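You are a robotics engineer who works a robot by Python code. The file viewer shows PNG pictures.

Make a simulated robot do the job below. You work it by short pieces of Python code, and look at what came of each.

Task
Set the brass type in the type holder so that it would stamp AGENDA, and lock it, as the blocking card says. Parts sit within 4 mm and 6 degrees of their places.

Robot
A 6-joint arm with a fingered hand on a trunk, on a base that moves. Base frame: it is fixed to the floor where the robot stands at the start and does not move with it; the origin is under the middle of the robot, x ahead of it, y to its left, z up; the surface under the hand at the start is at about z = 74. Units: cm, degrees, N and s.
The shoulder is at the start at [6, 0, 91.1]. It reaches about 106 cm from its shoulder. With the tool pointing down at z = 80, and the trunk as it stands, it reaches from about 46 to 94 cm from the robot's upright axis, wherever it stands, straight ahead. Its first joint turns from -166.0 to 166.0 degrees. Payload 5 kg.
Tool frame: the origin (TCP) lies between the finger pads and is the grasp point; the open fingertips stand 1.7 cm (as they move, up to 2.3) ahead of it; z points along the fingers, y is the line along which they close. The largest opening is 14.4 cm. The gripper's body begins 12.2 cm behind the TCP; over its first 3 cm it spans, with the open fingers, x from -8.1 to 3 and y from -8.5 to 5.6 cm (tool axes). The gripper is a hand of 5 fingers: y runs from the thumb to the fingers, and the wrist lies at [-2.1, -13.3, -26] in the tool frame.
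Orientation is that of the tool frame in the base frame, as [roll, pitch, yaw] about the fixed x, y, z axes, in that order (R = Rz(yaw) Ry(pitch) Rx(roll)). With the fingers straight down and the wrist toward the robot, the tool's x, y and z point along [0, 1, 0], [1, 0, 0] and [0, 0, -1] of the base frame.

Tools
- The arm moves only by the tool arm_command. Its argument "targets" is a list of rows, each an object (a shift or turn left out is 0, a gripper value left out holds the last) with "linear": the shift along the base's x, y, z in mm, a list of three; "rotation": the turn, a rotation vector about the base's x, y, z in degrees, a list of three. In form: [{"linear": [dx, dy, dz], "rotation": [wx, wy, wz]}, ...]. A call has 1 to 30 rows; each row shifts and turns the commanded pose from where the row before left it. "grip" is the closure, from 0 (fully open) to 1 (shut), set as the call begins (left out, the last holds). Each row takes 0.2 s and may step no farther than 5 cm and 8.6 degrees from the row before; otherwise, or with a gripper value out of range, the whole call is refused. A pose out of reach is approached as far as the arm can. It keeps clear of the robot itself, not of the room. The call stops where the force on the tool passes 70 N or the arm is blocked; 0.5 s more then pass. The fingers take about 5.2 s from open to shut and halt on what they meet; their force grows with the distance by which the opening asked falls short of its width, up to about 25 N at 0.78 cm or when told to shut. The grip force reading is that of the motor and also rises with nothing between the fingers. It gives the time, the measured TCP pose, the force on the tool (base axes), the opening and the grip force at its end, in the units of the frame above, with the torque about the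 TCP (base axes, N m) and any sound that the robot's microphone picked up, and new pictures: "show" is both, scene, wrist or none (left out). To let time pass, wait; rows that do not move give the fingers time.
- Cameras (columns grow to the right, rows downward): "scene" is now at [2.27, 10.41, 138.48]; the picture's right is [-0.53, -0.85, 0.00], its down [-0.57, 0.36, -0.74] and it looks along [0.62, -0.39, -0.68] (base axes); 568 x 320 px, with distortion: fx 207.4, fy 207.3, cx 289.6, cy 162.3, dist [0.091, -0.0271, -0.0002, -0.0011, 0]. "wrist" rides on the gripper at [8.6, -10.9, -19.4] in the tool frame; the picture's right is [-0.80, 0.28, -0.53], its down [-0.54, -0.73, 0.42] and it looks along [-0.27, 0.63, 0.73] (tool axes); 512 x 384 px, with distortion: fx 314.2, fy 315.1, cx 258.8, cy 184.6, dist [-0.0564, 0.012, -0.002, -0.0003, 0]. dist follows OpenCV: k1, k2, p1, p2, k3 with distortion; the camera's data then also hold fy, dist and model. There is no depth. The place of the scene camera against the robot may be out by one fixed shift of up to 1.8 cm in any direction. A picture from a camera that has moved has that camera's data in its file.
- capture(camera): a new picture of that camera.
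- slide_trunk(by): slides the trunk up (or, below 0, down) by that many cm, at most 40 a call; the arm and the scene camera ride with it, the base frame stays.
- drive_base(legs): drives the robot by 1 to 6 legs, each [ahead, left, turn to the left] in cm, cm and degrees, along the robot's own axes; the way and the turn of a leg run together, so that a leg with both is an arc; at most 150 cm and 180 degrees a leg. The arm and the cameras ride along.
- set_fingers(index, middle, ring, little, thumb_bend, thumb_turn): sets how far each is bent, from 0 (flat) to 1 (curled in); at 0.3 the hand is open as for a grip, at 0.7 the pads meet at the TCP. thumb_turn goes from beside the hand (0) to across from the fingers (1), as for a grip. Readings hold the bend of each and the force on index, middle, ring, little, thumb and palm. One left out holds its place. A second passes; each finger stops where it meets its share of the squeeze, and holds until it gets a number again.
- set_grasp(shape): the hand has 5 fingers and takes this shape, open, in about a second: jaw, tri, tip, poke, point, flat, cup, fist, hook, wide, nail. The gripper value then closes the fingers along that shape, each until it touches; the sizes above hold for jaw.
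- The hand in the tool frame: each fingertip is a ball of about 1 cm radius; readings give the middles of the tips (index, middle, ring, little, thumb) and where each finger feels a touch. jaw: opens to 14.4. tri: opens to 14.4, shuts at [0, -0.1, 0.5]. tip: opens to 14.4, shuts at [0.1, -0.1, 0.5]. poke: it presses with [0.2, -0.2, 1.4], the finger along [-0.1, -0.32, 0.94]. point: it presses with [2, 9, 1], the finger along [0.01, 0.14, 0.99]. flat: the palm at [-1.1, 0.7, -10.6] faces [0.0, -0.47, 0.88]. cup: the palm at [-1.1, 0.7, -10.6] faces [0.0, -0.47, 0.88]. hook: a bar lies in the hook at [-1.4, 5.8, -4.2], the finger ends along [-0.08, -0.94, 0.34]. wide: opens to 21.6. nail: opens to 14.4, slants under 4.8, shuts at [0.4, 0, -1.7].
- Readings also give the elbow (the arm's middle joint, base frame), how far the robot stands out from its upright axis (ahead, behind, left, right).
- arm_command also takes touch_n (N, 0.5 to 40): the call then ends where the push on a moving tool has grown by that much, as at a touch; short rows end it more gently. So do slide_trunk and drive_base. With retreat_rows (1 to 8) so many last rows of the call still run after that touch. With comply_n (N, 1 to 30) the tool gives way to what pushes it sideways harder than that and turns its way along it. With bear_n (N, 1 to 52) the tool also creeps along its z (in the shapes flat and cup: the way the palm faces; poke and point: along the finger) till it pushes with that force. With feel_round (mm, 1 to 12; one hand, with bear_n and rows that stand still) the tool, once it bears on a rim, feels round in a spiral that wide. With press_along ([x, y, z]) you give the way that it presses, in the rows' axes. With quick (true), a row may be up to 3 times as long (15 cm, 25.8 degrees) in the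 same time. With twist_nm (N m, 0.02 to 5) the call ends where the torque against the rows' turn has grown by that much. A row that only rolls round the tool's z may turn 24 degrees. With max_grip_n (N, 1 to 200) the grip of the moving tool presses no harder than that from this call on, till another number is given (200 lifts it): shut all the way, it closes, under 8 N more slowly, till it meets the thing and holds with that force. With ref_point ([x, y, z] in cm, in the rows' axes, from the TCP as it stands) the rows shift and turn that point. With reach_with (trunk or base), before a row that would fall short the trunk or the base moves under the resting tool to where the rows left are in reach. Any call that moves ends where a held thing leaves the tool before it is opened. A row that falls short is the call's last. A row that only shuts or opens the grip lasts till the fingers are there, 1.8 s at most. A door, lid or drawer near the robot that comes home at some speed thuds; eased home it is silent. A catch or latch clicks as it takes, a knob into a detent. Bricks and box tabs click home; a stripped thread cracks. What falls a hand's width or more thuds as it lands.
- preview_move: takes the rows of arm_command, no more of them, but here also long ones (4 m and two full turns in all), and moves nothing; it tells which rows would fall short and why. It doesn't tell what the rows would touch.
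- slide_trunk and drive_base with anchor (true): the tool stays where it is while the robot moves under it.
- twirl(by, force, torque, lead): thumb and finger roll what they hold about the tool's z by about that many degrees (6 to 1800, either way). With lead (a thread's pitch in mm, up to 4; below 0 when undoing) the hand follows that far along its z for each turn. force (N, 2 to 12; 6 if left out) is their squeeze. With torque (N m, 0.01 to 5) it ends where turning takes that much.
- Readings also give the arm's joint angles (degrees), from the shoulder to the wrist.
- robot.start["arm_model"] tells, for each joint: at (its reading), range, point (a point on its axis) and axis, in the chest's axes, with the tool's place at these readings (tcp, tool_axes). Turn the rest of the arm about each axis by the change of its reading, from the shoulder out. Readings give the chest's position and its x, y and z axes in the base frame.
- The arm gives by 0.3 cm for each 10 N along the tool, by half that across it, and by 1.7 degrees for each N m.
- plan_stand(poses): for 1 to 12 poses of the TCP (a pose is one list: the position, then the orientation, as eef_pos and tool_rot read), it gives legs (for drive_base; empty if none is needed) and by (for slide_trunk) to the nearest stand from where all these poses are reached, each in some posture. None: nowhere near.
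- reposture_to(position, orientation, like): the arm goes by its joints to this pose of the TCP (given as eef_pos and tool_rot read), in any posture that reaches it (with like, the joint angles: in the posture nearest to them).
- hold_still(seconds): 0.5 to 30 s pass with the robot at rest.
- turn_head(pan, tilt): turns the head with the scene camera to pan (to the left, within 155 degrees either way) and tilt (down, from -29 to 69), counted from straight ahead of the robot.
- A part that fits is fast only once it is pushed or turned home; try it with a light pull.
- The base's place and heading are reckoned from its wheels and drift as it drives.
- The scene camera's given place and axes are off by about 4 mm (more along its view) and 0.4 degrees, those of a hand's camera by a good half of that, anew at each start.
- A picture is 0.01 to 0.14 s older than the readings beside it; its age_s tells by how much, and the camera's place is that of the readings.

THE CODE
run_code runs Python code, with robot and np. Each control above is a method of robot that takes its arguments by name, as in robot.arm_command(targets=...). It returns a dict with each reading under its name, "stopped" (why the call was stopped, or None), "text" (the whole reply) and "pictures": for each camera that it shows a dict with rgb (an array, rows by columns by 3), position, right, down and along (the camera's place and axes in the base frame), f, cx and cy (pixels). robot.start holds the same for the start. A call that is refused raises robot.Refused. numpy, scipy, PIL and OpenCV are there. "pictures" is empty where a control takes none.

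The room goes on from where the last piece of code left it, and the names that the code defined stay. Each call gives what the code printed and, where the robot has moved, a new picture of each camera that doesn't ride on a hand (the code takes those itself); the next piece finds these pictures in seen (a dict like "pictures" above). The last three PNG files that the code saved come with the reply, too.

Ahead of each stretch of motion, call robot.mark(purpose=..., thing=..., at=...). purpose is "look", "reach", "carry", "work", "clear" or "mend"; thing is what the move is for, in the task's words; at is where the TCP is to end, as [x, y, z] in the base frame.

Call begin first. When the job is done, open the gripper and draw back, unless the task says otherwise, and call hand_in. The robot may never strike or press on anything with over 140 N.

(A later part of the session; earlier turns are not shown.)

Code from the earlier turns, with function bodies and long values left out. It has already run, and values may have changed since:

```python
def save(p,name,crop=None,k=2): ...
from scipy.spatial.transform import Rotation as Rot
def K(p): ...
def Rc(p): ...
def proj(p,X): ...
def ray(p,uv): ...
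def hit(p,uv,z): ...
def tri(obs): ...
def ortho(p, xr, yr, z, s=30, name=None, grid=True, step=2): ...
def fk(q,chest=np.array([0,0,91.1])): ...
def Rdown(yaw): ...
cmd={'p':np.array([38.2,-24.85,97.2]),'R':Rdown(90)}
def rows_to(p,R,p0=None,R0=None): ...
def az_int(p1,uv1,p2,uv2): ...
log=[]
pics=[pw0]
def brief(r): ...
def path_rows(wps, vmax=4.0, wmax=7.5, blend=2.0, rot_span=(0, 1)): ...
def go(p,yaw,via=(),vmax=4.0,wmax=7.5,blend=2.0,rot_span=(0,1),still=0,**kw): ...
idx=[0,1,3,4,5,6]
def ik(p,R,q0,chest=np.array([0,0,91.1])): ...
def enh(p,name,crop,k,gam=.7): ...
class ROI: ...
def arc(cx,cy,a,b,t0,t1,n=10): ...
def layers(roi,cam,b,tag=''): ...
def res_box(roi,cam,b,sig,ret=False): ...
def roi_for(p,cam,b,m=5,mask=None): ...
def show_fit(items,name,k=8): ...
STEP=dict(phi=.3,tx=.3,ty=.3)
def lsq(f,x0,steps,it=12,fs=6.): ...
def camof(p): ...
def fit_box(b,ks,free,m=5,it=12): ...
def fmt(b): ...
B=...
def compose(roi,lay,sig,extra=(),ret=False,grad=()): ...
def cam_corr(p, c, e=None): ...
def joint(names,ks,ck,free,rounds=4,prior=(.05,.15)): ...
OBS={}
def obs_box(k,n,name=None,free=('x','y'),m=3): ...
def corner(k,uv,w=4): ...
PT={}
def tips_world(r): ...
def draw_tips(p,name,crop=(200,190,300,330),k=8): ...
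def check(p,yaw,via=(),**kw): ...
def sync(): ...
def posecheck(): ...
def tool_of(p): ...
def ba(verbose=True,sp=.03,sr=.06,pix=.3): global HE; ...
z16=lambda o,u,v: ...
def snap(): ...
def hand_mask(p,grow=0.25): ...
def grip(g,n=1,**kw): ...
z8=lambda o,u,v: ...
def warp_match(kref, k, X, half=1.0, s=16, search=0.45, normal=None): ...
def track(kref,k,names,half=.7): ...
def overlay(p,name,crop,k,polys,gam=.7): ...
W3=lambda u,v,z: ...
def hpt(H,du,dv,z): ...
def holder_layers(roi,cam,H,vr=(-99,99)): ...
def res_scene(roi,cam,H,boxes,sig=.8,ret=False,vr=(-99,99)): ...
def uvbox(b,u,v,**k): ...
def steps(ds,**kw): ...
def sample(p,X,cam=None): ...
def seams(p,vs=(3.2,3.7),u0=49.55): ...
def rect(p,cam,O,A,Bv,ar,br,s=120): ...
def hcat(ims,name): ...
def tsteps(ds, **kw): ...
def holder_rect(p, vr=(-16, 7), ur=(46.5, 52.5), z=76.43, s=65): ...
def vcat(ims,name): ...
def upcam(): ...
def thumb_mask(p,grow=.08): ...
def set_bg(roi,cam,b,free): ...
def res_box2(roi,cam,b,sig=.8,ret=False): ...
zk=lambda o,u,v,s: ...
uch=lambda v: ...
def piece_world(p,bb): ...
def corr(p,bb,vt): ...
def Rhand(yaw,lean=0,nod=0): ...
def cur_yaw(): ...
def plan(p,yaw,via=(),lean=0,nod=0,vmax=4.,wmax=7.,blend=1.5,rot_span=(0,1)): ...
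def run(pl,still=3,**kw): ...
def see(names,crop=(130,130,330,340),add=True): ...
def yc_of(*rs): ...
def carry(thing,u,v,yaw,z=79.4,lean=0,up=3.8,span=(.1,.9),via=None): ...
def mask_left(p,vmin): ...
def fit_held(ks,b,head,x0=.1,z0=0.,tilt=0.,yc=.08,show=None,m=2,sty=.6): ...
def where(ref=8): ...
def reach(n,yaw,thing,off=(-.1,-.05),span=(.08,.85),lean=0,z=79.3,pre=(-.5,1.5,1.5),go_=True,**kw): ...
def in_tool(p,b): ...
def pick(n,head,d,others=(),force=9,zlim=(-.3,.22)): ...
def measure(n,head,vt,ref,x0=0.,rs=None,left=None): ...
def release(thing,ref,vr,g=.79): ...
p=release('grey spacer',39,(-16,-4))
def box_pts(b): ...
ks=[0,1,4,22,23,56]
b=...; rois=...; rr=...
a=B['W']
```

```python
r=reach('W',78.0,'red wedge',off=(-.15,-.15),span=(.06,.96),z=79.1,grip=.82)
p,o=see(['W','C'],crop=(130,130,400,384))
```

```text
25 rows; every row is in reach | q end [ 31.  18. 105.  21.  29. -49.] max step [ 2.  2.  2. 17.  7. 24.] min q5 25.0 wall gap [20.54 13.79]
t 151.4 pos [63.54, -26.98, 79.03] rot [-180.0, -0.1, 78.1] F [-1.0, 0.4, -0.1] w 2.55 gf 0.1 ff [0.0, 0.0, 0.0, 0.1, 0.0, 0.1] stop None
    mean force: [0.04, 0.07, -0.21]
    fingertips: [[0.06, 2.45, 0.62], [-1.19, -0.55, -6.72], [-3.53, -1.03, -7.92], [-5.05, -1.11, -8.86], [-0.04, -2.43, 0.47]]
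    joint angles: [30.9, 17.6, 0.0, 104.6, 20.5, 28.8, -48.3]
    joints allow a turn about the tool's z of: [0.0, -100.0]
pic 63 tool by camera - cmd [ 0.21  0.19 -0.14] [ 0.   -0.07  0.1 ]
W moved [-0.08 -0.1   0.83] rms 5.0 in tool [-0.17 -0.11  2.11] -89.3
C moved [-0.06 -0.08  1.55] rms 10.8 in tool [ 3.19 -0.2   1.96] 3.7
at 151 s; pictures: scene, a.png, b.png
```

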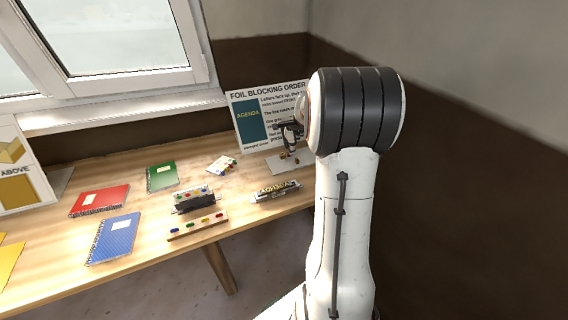

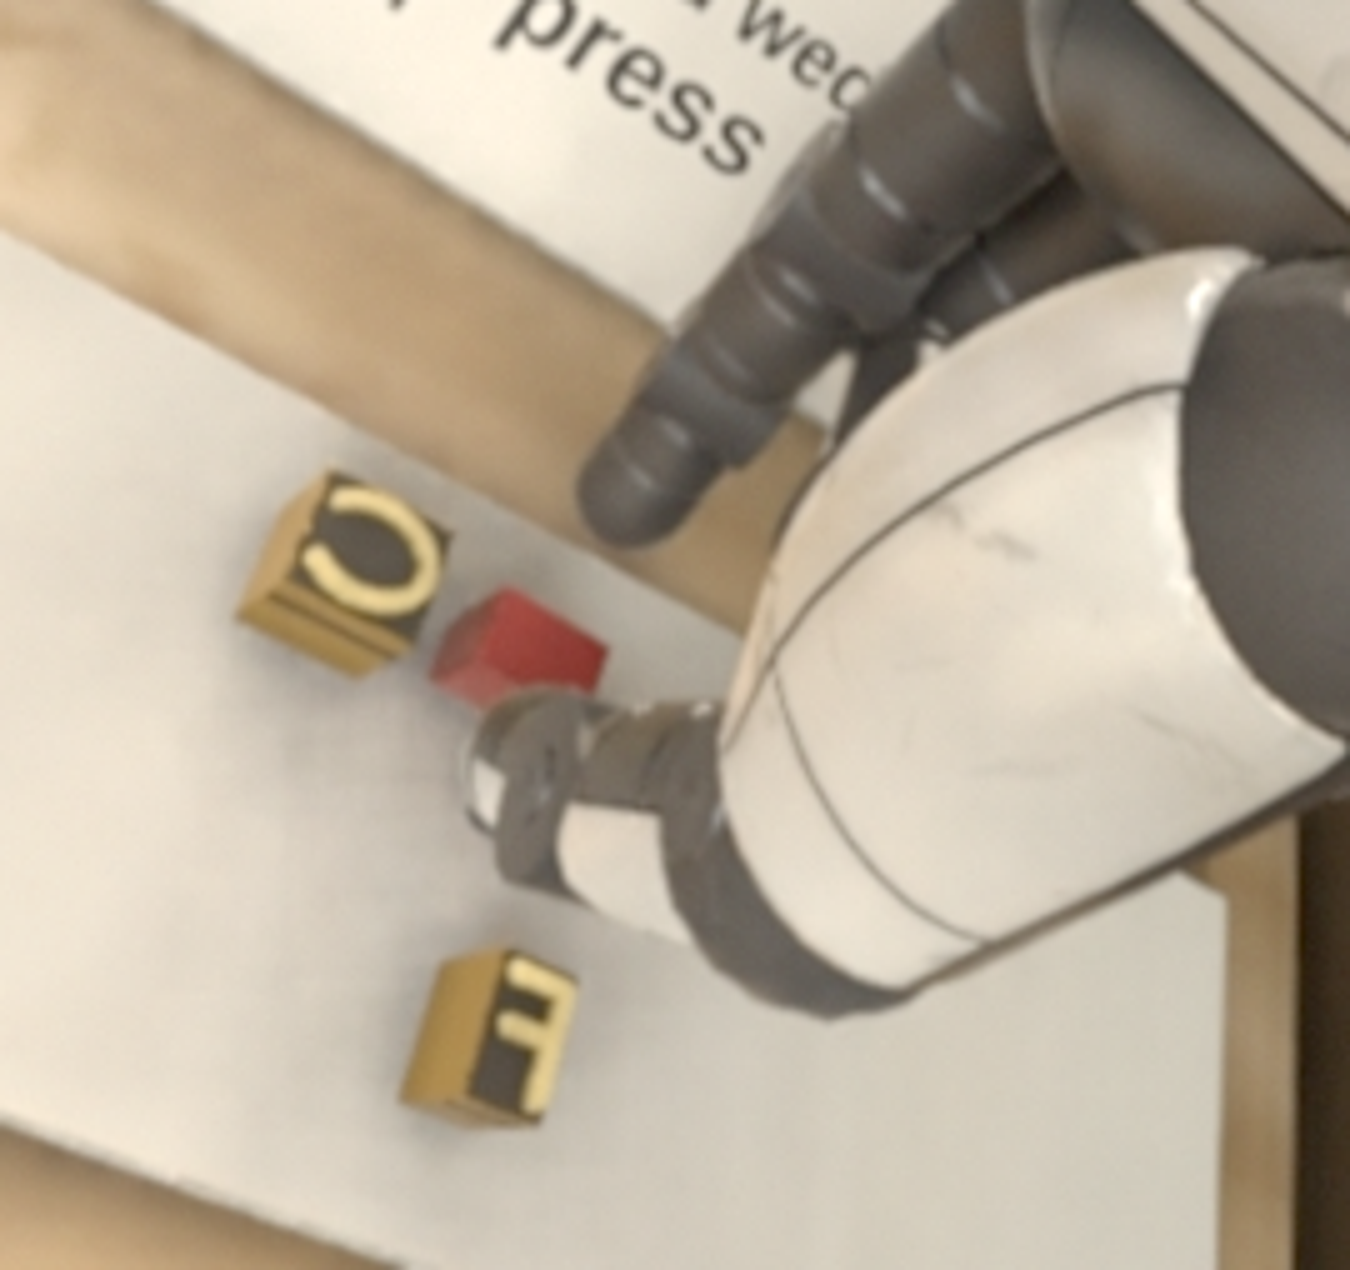

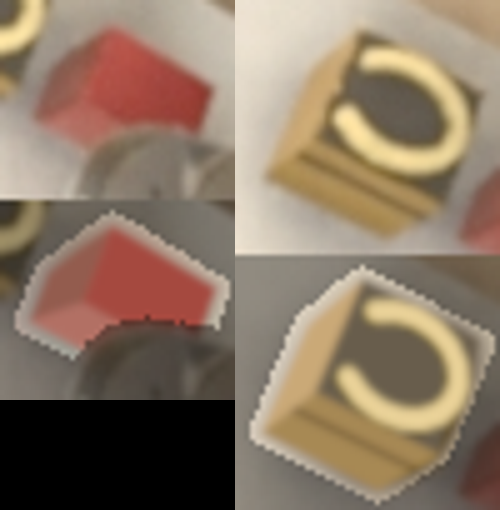

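```python
r=tsteps([(-.2,-.05,-.6,.3),(0,0,-.72),(0,0,-.6),(0,0,-.33),(0,0,0)],touch_n=6)
p,o=see(['W','C']); X,ya=in_tool(p,o['W'])
if not r['stopped'] and abs(X[0])<.4 and abs(X[1])<.25 and -.35<X[2]<.15:
    r=grip(1.0,max_grip_n=6); p=snap(); enh(p,'a.png',(180,190,310,320),7,.7)
```

```text
t 152.8 pos [63.31, -27.25, 76.55] rot [-179.9, -0.1, 78.1] F [0.0, -0.1, 0.1] w 2.55 gf 0.0 ff [0.1, 0.1, 0.0, 0.0, 0.0, 0.0] stop None
    fingertips: [[0.06, 2.45, 0.62], [-1.19, -0.55, -6.72], [-3.53, -1.03, -7.92], [-5.05, -1.11, -8.86], [-0.04, -2.43, 0.47]]
    joint angles: [31.2, 19.3, 0.0, 105.8, 24.8, 26.0, -51.6]
    joints allow a turn about the tool's z of: [0.0, -100.0]
pic 64 tool by camera - cmd [ 0.13  0.18 -0.27] [ 0.07 -0.   -0.27]
W moved [-0.06 -0.03 -2.36] rms 6.2 in tool [ 0.13  0.02 -0.28] 87.6
C moved [-0.08 -0.06  2.07] rms 11.8 in tool [ 3.43 -0.09 -0.42] 4.3
t 154.1 pos [63.31, -27.25, 76.57] rot [-180.0, -0.1, 78.1] F [0.2, -0.9, 0.0] w 0.8 gf 6.0 ff [5.8, 0.0, 0.0, 0.0, 5.7, 0.0] stop None
    mean force: [-0.05, 0.09, -0.02]
    fingertips: [[0.07, 1.37, 0.63], [-1.16, -0.51, -7.31], [-3.46, -1.09, -8.29], [-5.13, -1.08, -9.33], [0.01, -1.6, 0.5]]
    touch: [[0.11, 0.71, 0.62], -, -, -, [0.0, -0.71, 0.53]]
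    joint angles: [31.1, 19.3, 0.0, 105.9, 24.9, 25.9, -51.7]
    joints allow a turn about the tool's z of: [0.0, -100.0]
pic 65 tool by camera - cmd [ 0.13  0.17 -0.25] [ 0.03 -0.04 -0.27]
at 154 s; pictures: scene, b.png, a.png
```

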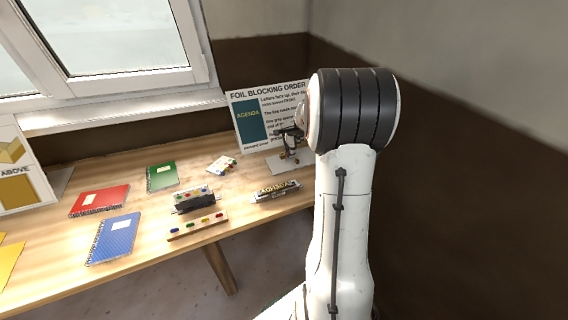

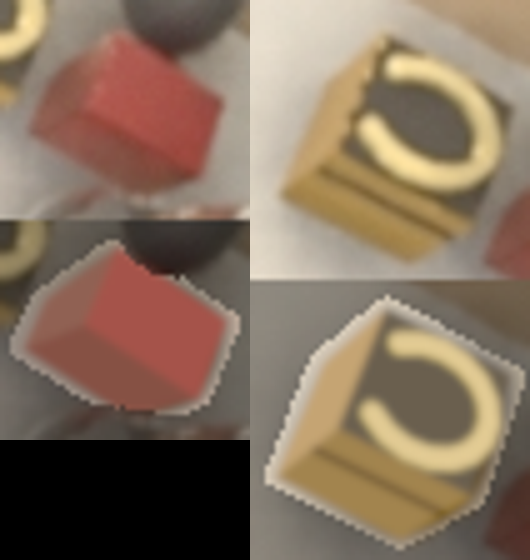

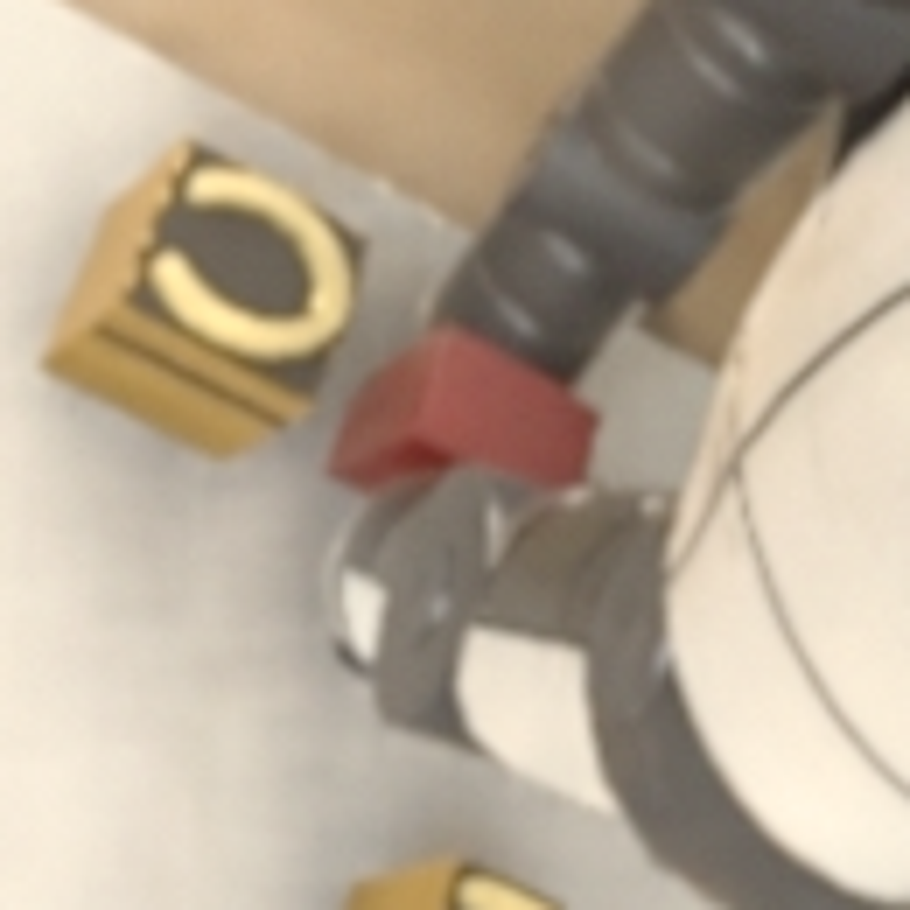

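```python
z0c=cmd['p'][2]; tgt=np.array([61.0,-32.7,z0c+.05])
pl=plan(tgt,33,via=[cmd['p']+[0,0,1.6],tgt+[0,0,1.6]],rot_span=(.2,.85),blend=.8,vmax=2)
robot.mark(purpose='carry',thing='red wedge',at=tgt.tolist())
r=run(pl,still=4)
p=snap(); enh(p,'a.png',(180,190,310,320),7,.7); print(tool_of(p)[0])
```

```text
10 rows; every row is in reach | q end [ 26.  19. 106. -49.  33.  54.] max step [ 1.  1.  1. 13.  4. 18.] min q5 23.0 wall gap [20.04  7.99]
t 157.1 pos [61.29, -32.43, 76.67] rot [-179.9, 0.1, 33.0] F [0.2, 0.4, 0.2] w 0.78 gf 6.3 ff [6.0, 0.1, 0.0, 0.1, 5.9, 0.1] stop None
    mean force: [0.16, 0.0, -0.22]
    fingertips: [[0.07, 1.37, 0.63], [-1.17, -0.38, -8.38], [-3.66, -0.57, -9.39], [-5.3, -0.72, -10.01], [0.01, -1.6, 0.5]]
    touch: [[0.13, 0.71, 0.58], -, -, -, [-0.01, -0.69, 0.38]]
    joint angles: [25.9, 19.4, 0.0, 105.7, -49.3, 32.8, 54.6]
    joints allow a turn about the tool's z of: [120.0, -10.0]
pic 66 tool by camera - cmd [ 0.18  0.34 -0.13] [0.07 0.06 0.  ]
[ 61.18 -32.36  76.77]
at 157 s; pictures: scene, a.png
```

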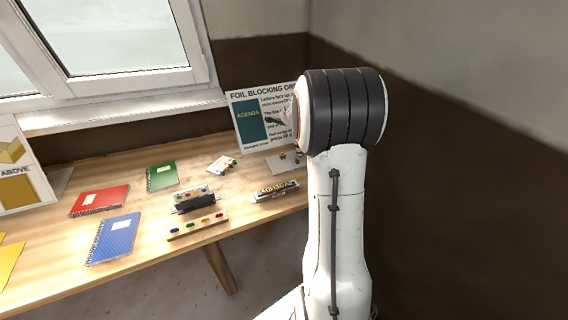

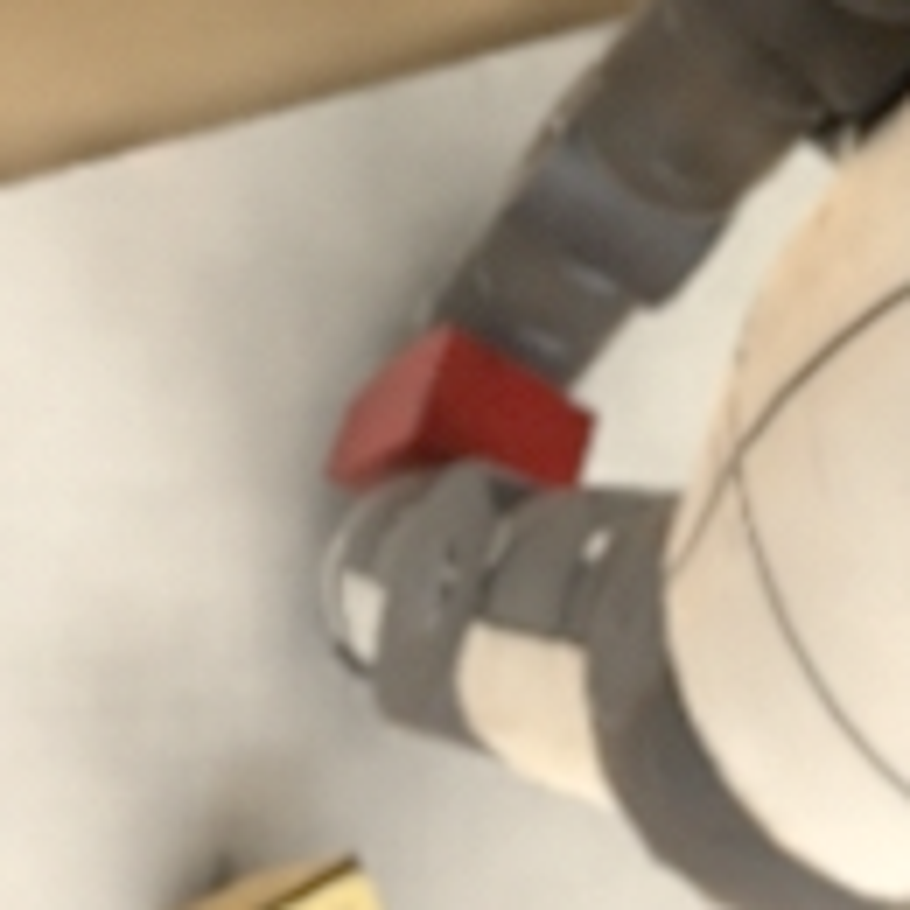

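```python
r=steps([(0,0,-.17),(0,0,0)])
robot.mark(purpose='reach',thing='red wedge',at=[61.3,-32.3,76.9])
r=grip(.79)
B['W2']=dict(B['W'],x=61.3,y=-32.3,phi=33)
p,o=see(['W2']); B['W2']=o['W2']; X,ya=in_tool(p,o['W2'])
enh(p,'c.png',(180,190,310,320),7,.7)
```

```text
t 157.5 pos [61.26, -32.47, 76.64] rot [180.0, 0.1, 33.2] F [0.7, 0.6, 0.9] w 0.78 gf 5.9 ff [6.0, 0.0, 0.1, 0.0, 6.2, 0.0] stop None
    fingertips: [[0.07, 1.37, 0.63], [-1.17, -0.38, -8.38], [-3.66, -0.57, -9.39], [-5.3, -0.72, -10.01], [0.01, -1.6, 0.5]]
    touch: [[0.1, 0.75, 0.57], -, -, -, [0.07, -0.71, 0.5]]
    joint angles: [25.9, 19.4, 0.0, 105.8, -49.4, 32.6, 54.7]
    joints allow a turn about the tool's z of: [120.0, -10.0]
t 159.6 pos [61.17, -32.59, 76.66] rot [-179.9, 0.1, 33.0] F [0.5, -1.2, 2.4] w 2.81 gf 0.1 ff [1.6, 0.0, 0.0, 0.1, 0.0, 0.0] stop None
    mean force: [0.22, -0.05, 1.65]
    fingertips: [[-0.02, 2.44, 0.64], [-1.22, -0.62, -6.75], [-3.45, -1.03, -7.93], [-5.17, -1.19, -8.78], [0.0, -2.6, 0.35]]
    touch: [[0.36, 2.63, 1.74], -, -, -, -]
    joint angles: [25.9, 19.5, 0.0, 105.7, -49.6, 32.6, 55.0]
    joints allow a turn about the tool's z of: [120.0, -10.0]
pic 67 tool by camera - cmd [ 0.24  0.22 -0.05] [-0.23  0.02  0.04]
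W2 moved [-0.2   0.19 14.34] rms 9.4 in tool [ 0.08 -0.39 -0.18] -75.7
at 160 s; pictures: scene, a.png, b.png, c.png
```

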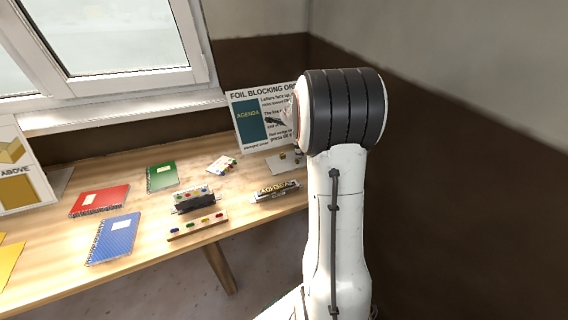

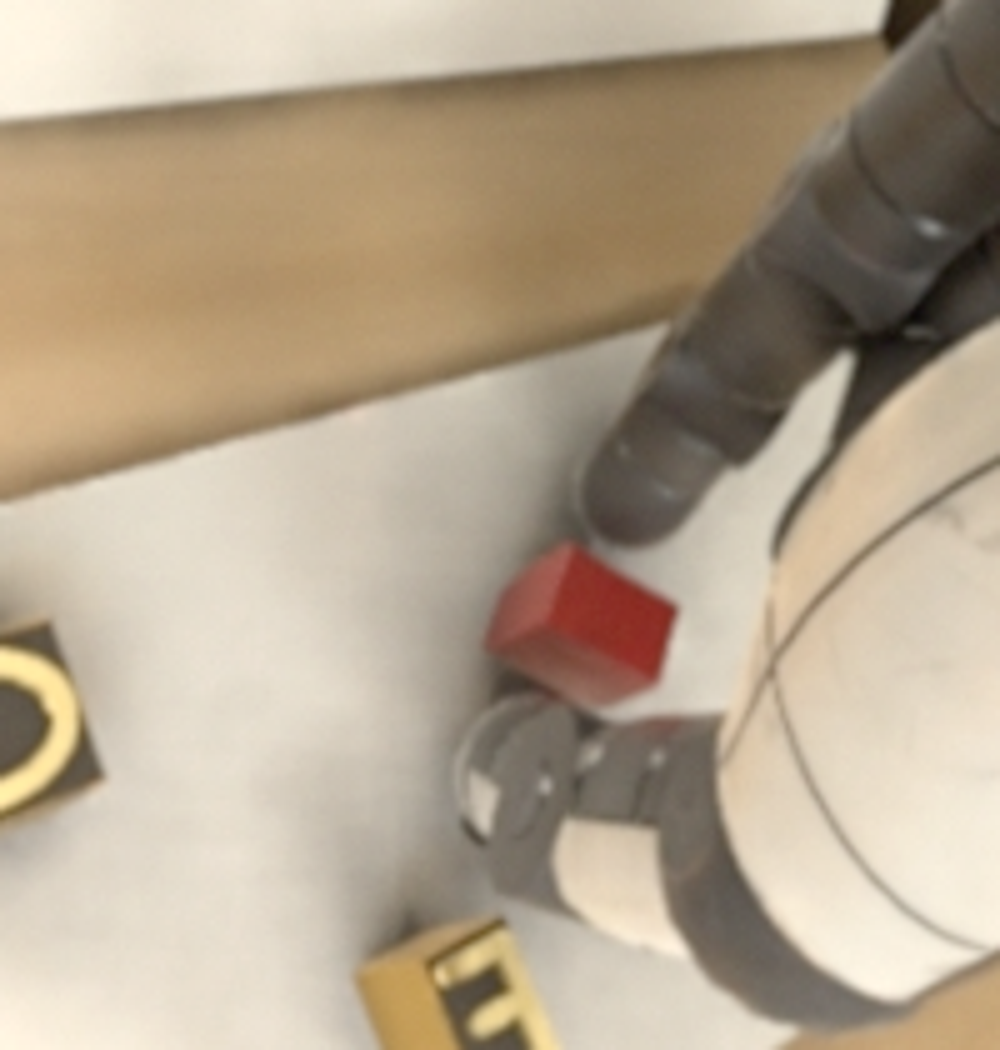

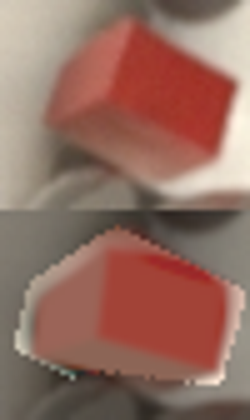

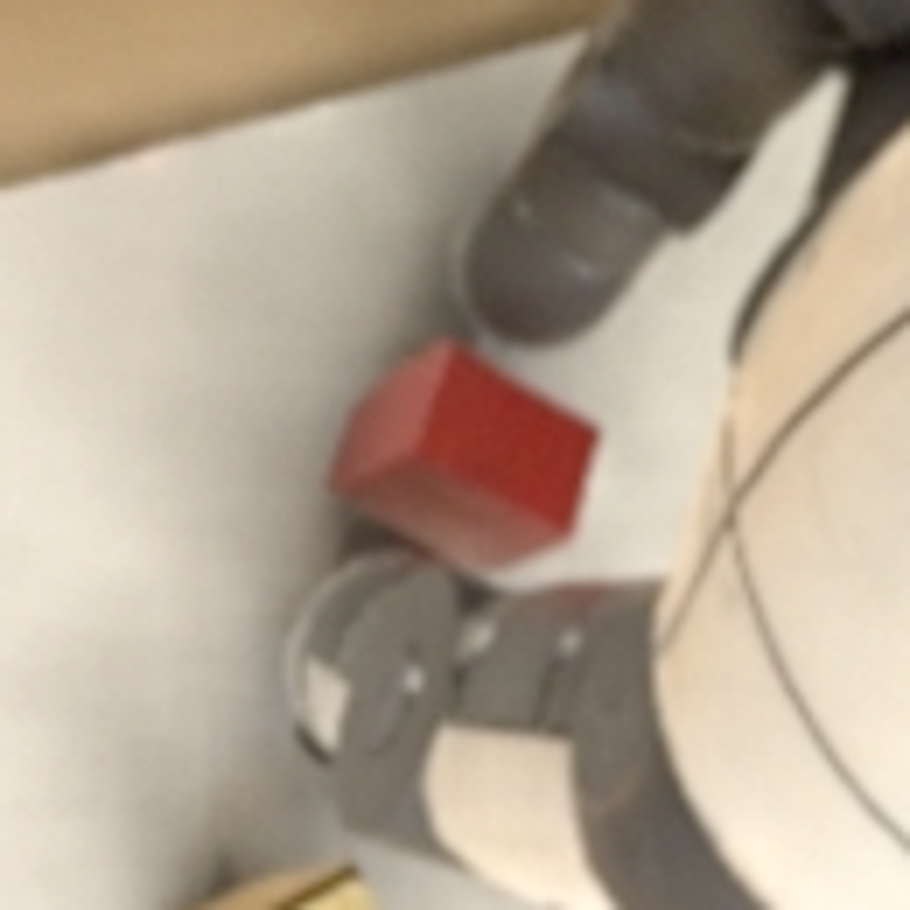

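```python
def fit_box2(b,ks,fr,rounds=3):
    for _ in range(rounds):
        rois=[roi_for(pics[k],camof(pics[k]),b,4,pics[k]['free']) for k in ks]
        for q,k in zip(rois,ks): set_bg(q,camof(pics[k]),b,pics[k]['free'])
        f=lambda x: np.concatenate([res_box2(q,camof(q.p),{**b,**dict(zip(fr,x))}) for q in rois])
        x,rr=lsq(f,[b[q] for q in fr],[STEP.get(q,.01) for q in fr]); b={**b,**dict(zip(fr,x))}
    return b,rr.std(),[(q,res_box2(q,camof(q.p),b,.8,True)) for q in rois]
C4=np.array([hit(camof(p),zk((180,190),u,v,7),76.86) for u,v in ((450,338),(598,433),(570,537),(417,442))]); print(C4, C4.mean(0))
b,e,it=fit_box2(dict(B['W'],x=C4.mean(0)[0],y=C4.mean(0)[1],phi=33),[67],['x','y','phi']); print(fmt(b),e,in_tool(p,b)); B['W2']=b
tgt=np.array([b['x']-.15,b['y']-.25,79.15])
pl=plan(tgt,b['phi']-90,via=[cmd['p']+[0,0,3.3]],rot_span=(.45,1),blend=.5,wmax=8.2)
r=run(pl); p=snap(); k=len(pics)-1
b,e,it=fit_box2(B['W2'],[k],['x','y','phi']); print(fmt(b),e,in_tool(p,b)); show_fit(it,'b.png'); enh(p,'a.png',(180,190,310,320),7,.7)
```

```text
[[ 62.38 -32.34  76.86]
 [ 60.69 -33.4   76.86]
 [ 59.96 -32.4   76.86]
 [ 61.65 -31.33  76.86]] [ 61.17 -32.37  76.86]
x=61.13 y=-32.35 phi=35.64 d=2.10 w=1.40 z0=74.74 z1=76.86 sig=0.80 wb=0.95 ob=0.01 2.6921910098330013 (array([-0.02, -0.17, -0.18]), np.float64(-87.39337470500072))
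13 rows; every row is in reach | q end [ 20.  46.  60. -70. 118.  87.] max step [2. 4. 5. 4. 8. 7.] min q5 33.0 wall gap [21.8   7.99]
t 162.8 pos [61.2, -32.47, 79.04] rot [179.8, -0.2, -54.3] F [-0.6, 0.0, 0.3] w 2.96 gf 0.0 ff [0.0, 0.0, 0.0, 0.1, 0.0, 0.1] stop None
    mean force: [-0.26, 0.15, 0.18]
    fingertips: [[0.05, 2.56, 0.6], [-1.18, -0.52, -6.78], [-3.45, -1.03, -7.93], [-5.17, -1.19, -8.78], [0.0, -2.6, 0.35]]
    joint angles: [19.3, 45.8, 0.0, 60.5, -69.8, 118.2, 88.0]
    joints allow a turn about the tool's z of: [30.0, -100.0]
pic 68 tool by camera - cmd [ 0.36  0.33 -0.24] [-0.3  -0.05  0.01]
x=61.33 y=-32.20 phi=37.53 d=2.10 w=1.40 z0=74.74 z1=76.86 sig=0.80 wb=0.95 ob=0.01 3.6572168172856765 (array([-0.07, -0.03,  2.06]), np.float64(1.8797070855875688))
at 163 s; pictures: scene, b.png, a.png
```

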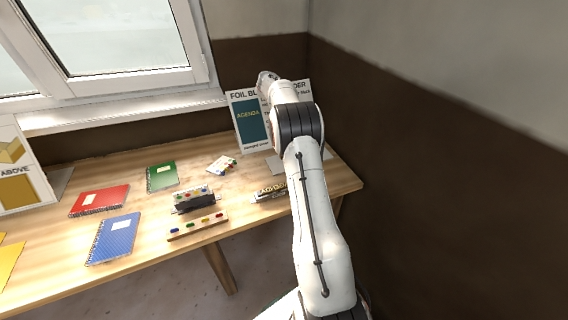

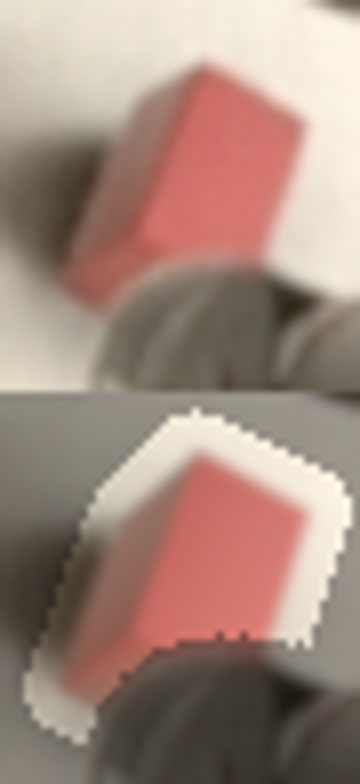

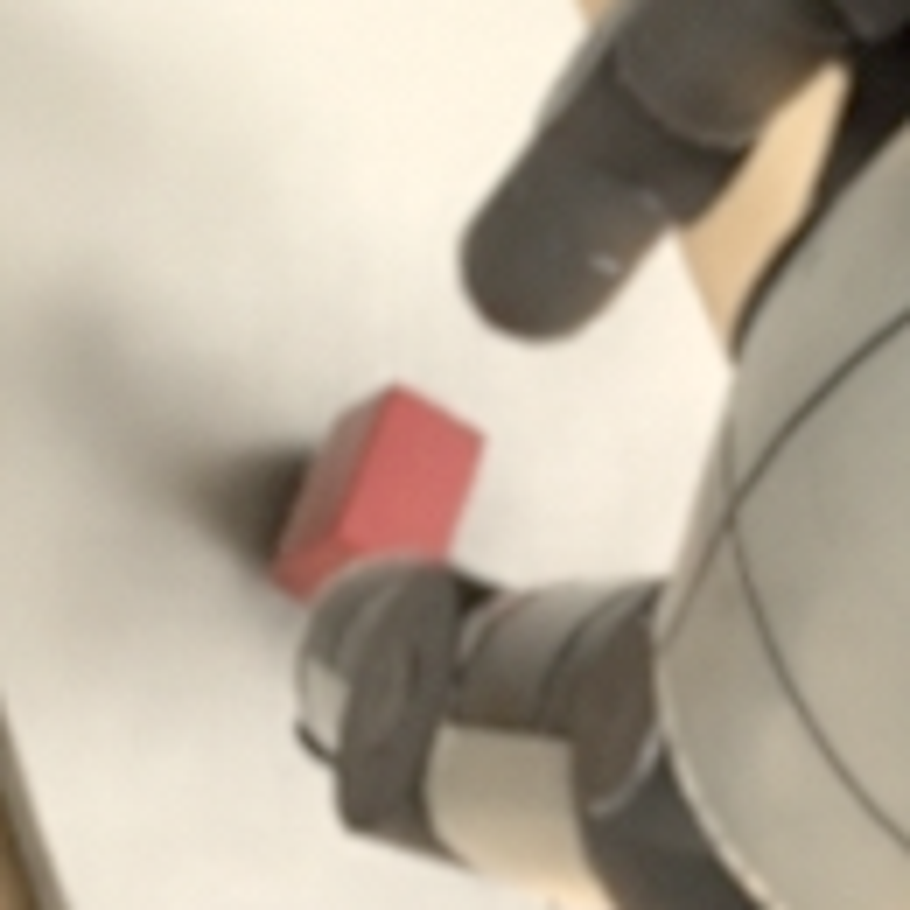

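```python
def see(names,crop=(130,130,330,340),add=True):
    p=snap(); k=len(pics)-1; enh(p,'a.png',crop,5,.7); items=[]; out={}
    for n in names:
        b,e,it=fit_box2(B[n],[k],['x','y','phi'])
        X,ya=in_tool(p,b); print(n,'moved',np.array([b['x']-B[n]['x'],b['y']-B[n]['y'],b['phi']-B[n]['phi']]),'rms',round(e,1),'in tool',X,round(ya,1)); items+=it; out[n]=b
    show_fit(items,'b.png',5); return p,out
B['W2'].update(x=61.25,y=-32.27,phi=36,d=2.05)
g0_=pick('W2',-1,(-.18,.03,-2.12,.5),force=8)
if 'touch' in g0_['text'] and g0_['grip_force']>5:
    yc=yc_of(g0_)
    r=carry('red wedge',49.28+yc,-11.38,-101,z=79.9,span=(.18,.88))
    bb,c=measure('W2',-1,-11.22,62,.05,[g0_,r])
    vcat([holder_rect(pics[-1],(-16,-4),s=110)],'b.png')
```

```text
t 164.2 pos [61.1, -32.21, 76.79] rot [179.9, -0.1, -54.0] F [-0.5, -0.5, 0.1] w 2.96 gf 0.1 ff [0.0, 0.0, 0.1, 0.1, 0.0, 0.1] stop None
    fingertips: [[0.05, 2.56, 0.6], [-1.18, -0.52, -6.78], [-3.45, -1.03, -7.93], [-5.17, -1.19, -8.78], [0.0, -2.6, 0.35]]
    joint angles: [19.2, 46.2, 0.0, 63.1, -67.7, 114.3, 91.2]
    joints allow a turn about the tool's z of: [30.0, -100.0]
pic 69 tool by camera - cmd [ 0.35  0.26 -0.21] [-0.25  0.11 -0.  ]
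W2 moved [ 0.09 -0.04 -0.14] rms 3.0 in tool [ 0.16 -0.06 -0.04] -0.3
t 165.4 pos [61.1, -32.22, 76.81] rot [179.9, -0.1, -54.0] F [0.0, -0.5, -0.8] w 1.8 gf 8.4 ff [6.4, 0.0, 0.0, 0.0, 6.4, 0.1] stop None
    mean force: [-0.03, 0.01, 0.32]
    fingertips: [[0.08, 1.82, 0.6], [-1.15, -0.57, -7.45], [-3.44, -0.97, -8.49], [-5.14, -1.06, -9.36], [-0.01, -1.93, 0.42]]
    touch: [[0.12, 1.01, 0.46], -, -, -, [0.05, -1.07, 0.36]]
    joint angles: [19.2, 46.1, 0.0, 63.1, -67.7, 114.3, 91.2]
    joints allow a turn about the tool's z of: [30.0, -100.0]
pic 70 tool by camera - cmd [ 0.34  0.25 -0.19] [-0.26  0.1   0.  ]
held: top [ 0.2  -0.02 -0.17] bottom [ 0.17 -0.02  1.94] yaw off 1.7 tilt -0.6 -0.0 rms 2.2
piece bottom: du 16.165 v -22.36 left face v -21.15 right -23.61 z 74.9 yaw 47.3 | tool z 76.84
11 rows; every row is in reach | q end [ 20.  27.  90. -49. 124. 129.] max step [0. 3. 4. 4. 3. 7.] min q5 114.0 wall gap [24.62 10.14]
t 168.4 pos [47.09, -18.73, 79.87] rot [179.9, 0.0, -101.0] F [-0.1, 0.7, -0.9] w 1.8 gf 7.8 ff [6.4, 0.1, 0.0, 0.0, 6.4, 0.0] stop None
    mean force: [0.07, -0.4, -0.57]
    fingertips: [[0.08, 1.82, 0.6], [-1.13, -0.29, -8.28], [-3.53, -0.68, -9.23], [-5.14, -0.87, -10.11], [-0.01, -1.93, 0.42]]
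    touch: [[0.16, 1.01, 0.44], -, -, -, [0.06, -1.13, 0.36]]
    joint angles: [19.4, 26.7, 0.0, 90.4, -48.3, 123.9, 129.2]
    joints allow a turn about the tool's z of: [50.0, -150.0]
pic 71 tool by camera - cmd [ 0.25  0.33 -0.06] [-0.01  0.21 -0.01]
iBR 0.95 [0.9 1.3]; iFR 0.91 [0.8 1.2]; hBR 0.93 [0.6 1.3]; hFR 0.9 [0.5 0.9]; mark 0.57 [0.4 0.9]; earB 0.95 [0.7 1.4]; earF 0.96 [1.  1.2]; 
tool u,v,z 49.39 -11.1 79.82 yaw -101.0
yc -0.03
held: top [ 0.27 -0.03 -0.3 ] bottom [ 0.23 -0.03  1.82] yaw off 0.9 tilt -0.8 0.0 rms 3.7
piece bottom: du -0.128 v -11.33 left face v -10.65 right -12.09 z 78.01 yaw -0.7 | tool z 79.82
corr [ 0.13  0.11  0.71 78.01]
at 168 s; pictures: scene, c.png, a.png, b.png
```

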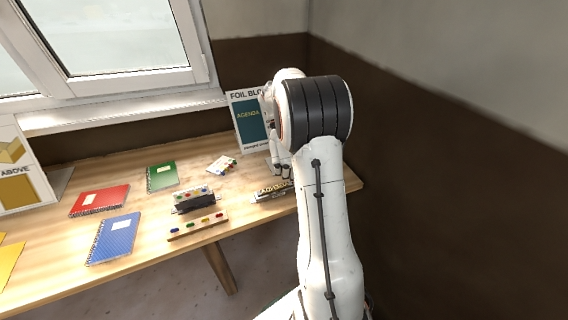

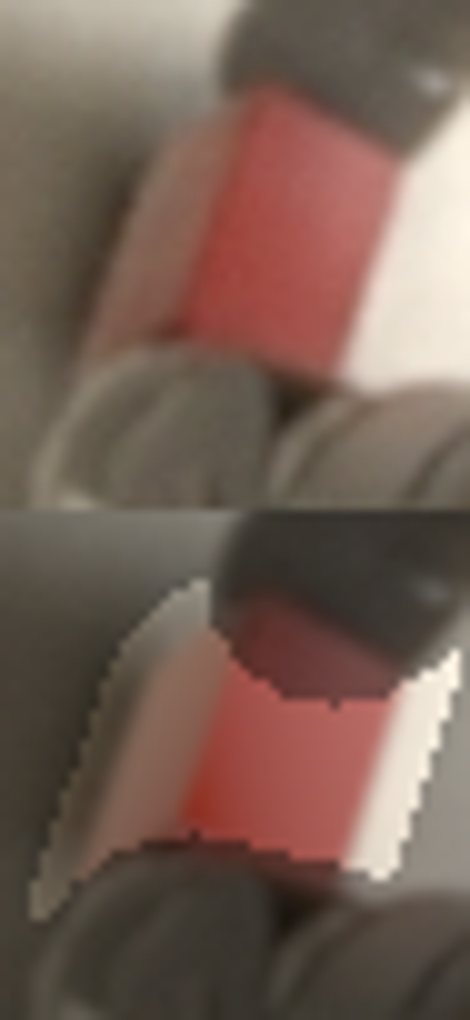

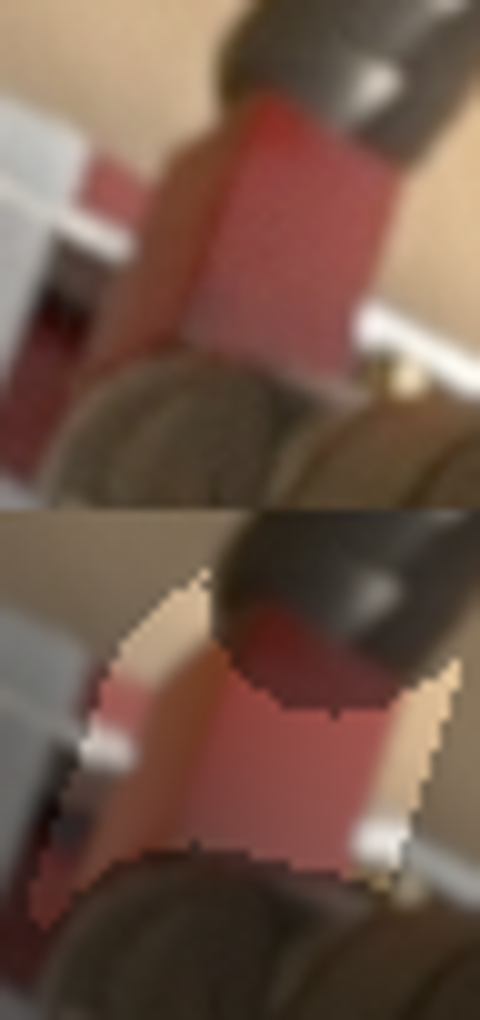

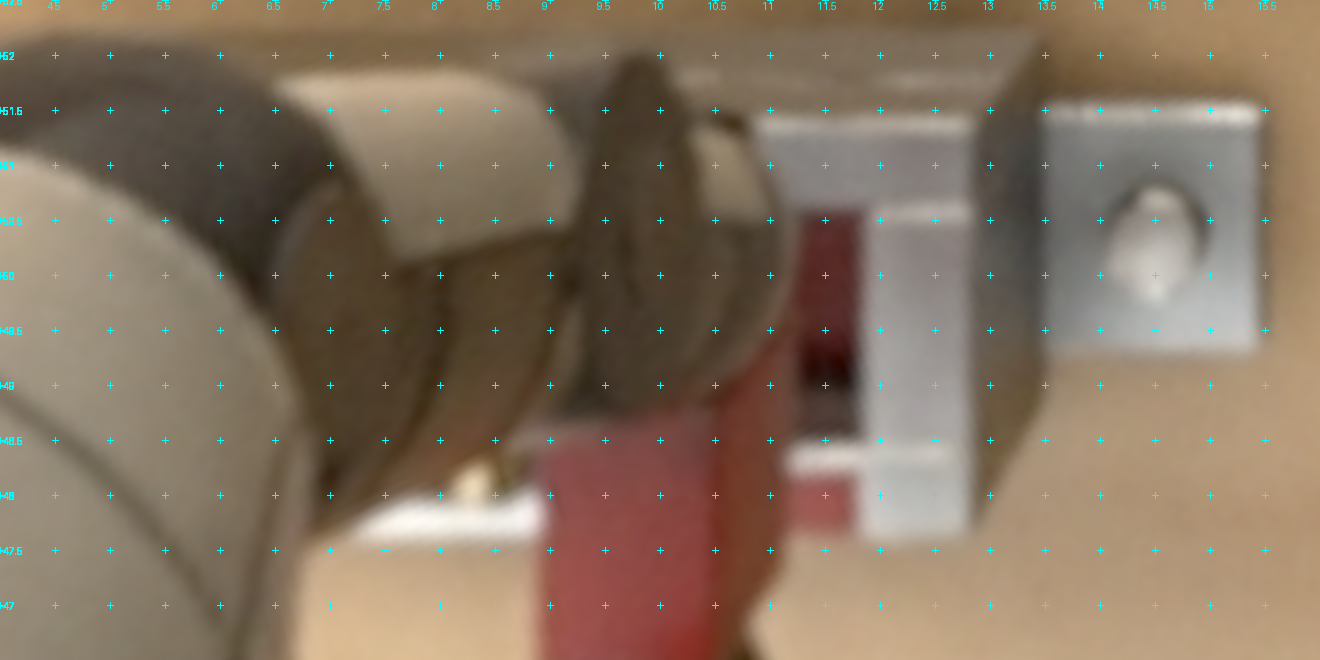

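```python
r=steps([(.05,.1,-.25,.4),(0,0,-.45),(0,0,-.38),(0,0,0),(0,0,0)],touch_n=5)
bb0=bb
bb,c=measure('W2',-1,-11.22,62,.2,[g0_,log[-2],r]); vcat([holder_rect(pics[-1],(-15,-7),s=150)],'b.png')
```

```text
t 169.7 pos [47.21, -18.63, 78.6] rot [179.8, 0.0, -100.5] F [0.5, -0.3, 0.8] w 1.8 gf 7.5 ff [6.3, 0.0, 0.1, 0.1, 6.6, 0.0] stop None
    mean force: [-0.29, -0.26, -0.79]
    fingertips: [[0.08, 1.82, 0.6], [-1.13, -0.29, -8.28], [-3.53, -0.68, -9.23], [-5.14, -0.87, -10.11], [-0.01, -1.93, 0.42]]
    touch: [[0.09, 0.99, 0.5], -, -, -, [-0.03, -1.14, 0.37]]
    joint angles: [19.1, 27.6, 0.0, 90.7, -47.3, 122.0, 130.2]
    joints allow a turn about the tool's z of: [50.0, -150.0]
pic 72 tool by camera - cmd [ 0.19  0.16 -0.23] [0.08 0.28 0.16]
iFR 0.73 [-1. -1.]; hBR 0.85 [-1.3 -0.9]; hFR 0.91 [-1.1 -0.4]; earB 0.95 [-0.2 -0.4]; earF 0.94 [-0.1 -0.7]; 
tool u,v,z 49.5 -11.04 78.62 yaw -100.4
yc -0.03
held: top [ 0.12 -0.04 -0.14] bottom [ 0.53 -0.04  1.94] yaw off -0.3 tilt 11.6 -0.0 rms 5.2
piece bottom: du -0.007 v -11.57 left face v -10.44 right -12.07 z 76.68 yaw -1.4 | tool z 78.62
corr [-0.    0.35  1.42 76.68]
at 170 s; pictures: scene, a.png, b.png
```

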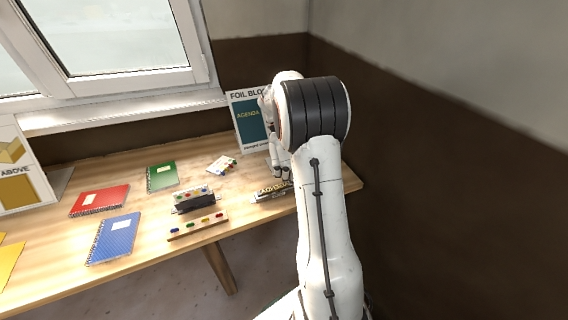

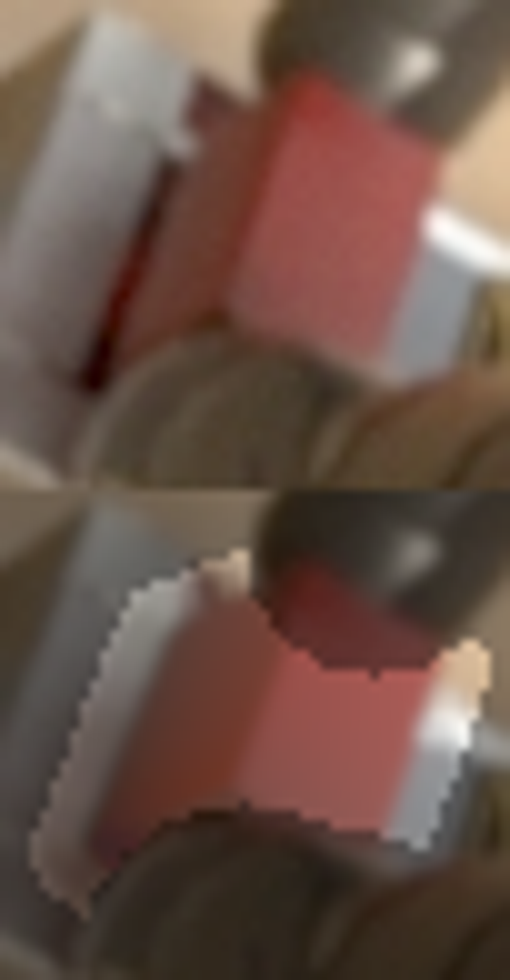

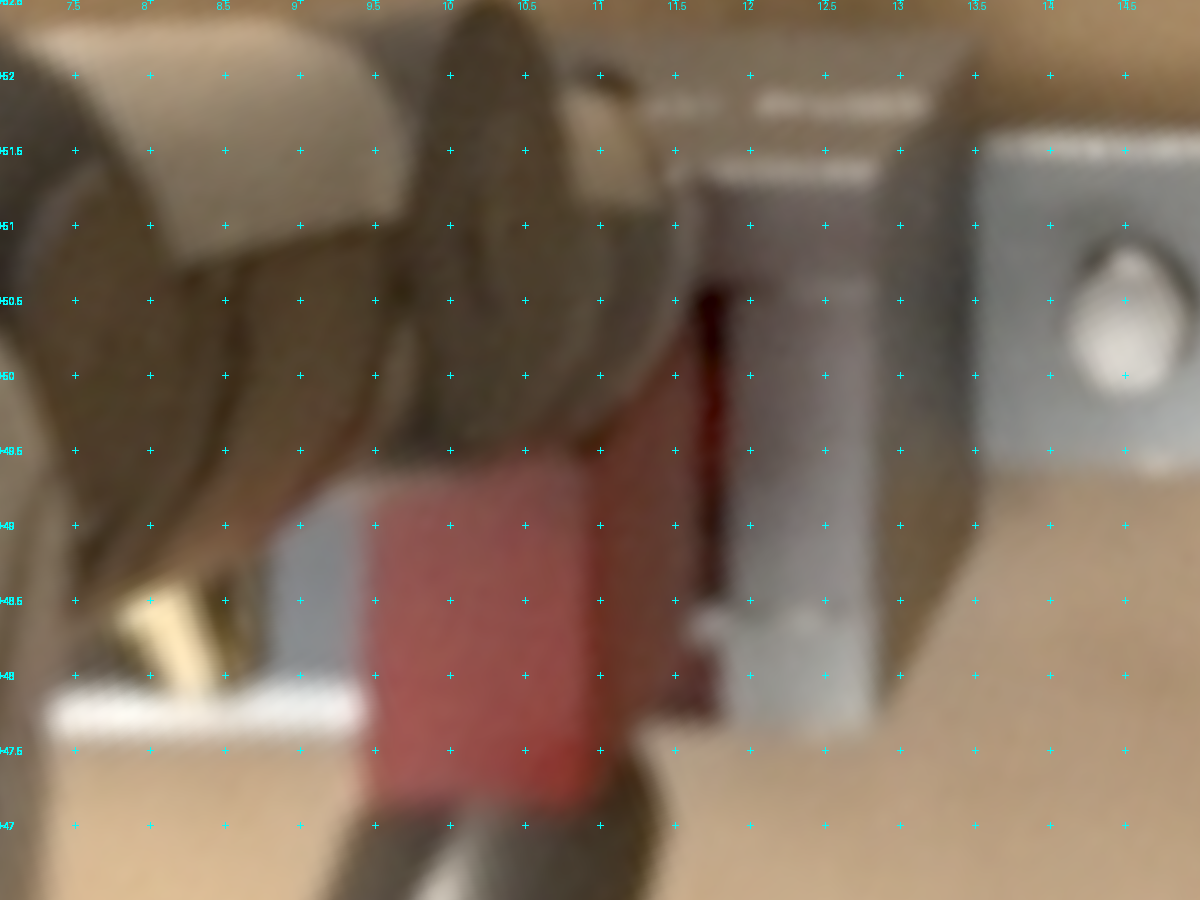

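```python
r=steps([(0,-.03,-.2),(0,0,-.2),(0,0,-.14),(0,0,0),(0,0,0),(0,0,0)],touch_n=6)
p=where(62); vcat([holder_rect(pics[-1],(-15,-7),s=150)],'b.png')
```

```text
t 171.1 pos [47.15, -18.63, 78.07] rot [179.7, 0.0, -100.5] F [-1.1, 0.4, 0.8] w 1.8 gf 7.9 ff [8.4, 0.0, 0.1, 0.0, 6.1, 0.0] stop None
    mean force: [-1.22, 0.48, 1.32]
    fingertips: [[0.08, 1.82, 0.6], [-1.13, -0.29, -8.28], [-3.53, -0.68, -9.23], [-5.14, -0.87, -10.11], [-0.01, -1.93, 0.42]]
    touch: [[-0.02, 1.31, 0.77], -, -, -, [0.03, -1.08, 0.36]]
    joint angles: [19.2, 28.0, 0.0, 90.9, -46.8, 121.1, 130.7]
    joints allow a turn about the tool's z of: [50.0, -150.0]
pic 73 tool by camera - cmd [ 0.17  0.22 -0.23] [0.01 0.37 0.09]
iFR 0.56 [ 0.4 -1. ]; hBR 0.84 [-0.6 -0.6]; hFR 0.95 [0.2 0.1]; earB 0.97 [ 0.8 -0.2]; earF 0.94 [ 1.2 -0.2]; 
tool u,v,z 49.48 -11.1 78.05 yaw -100.5
at 171 s; pictures: scene, b.png
```

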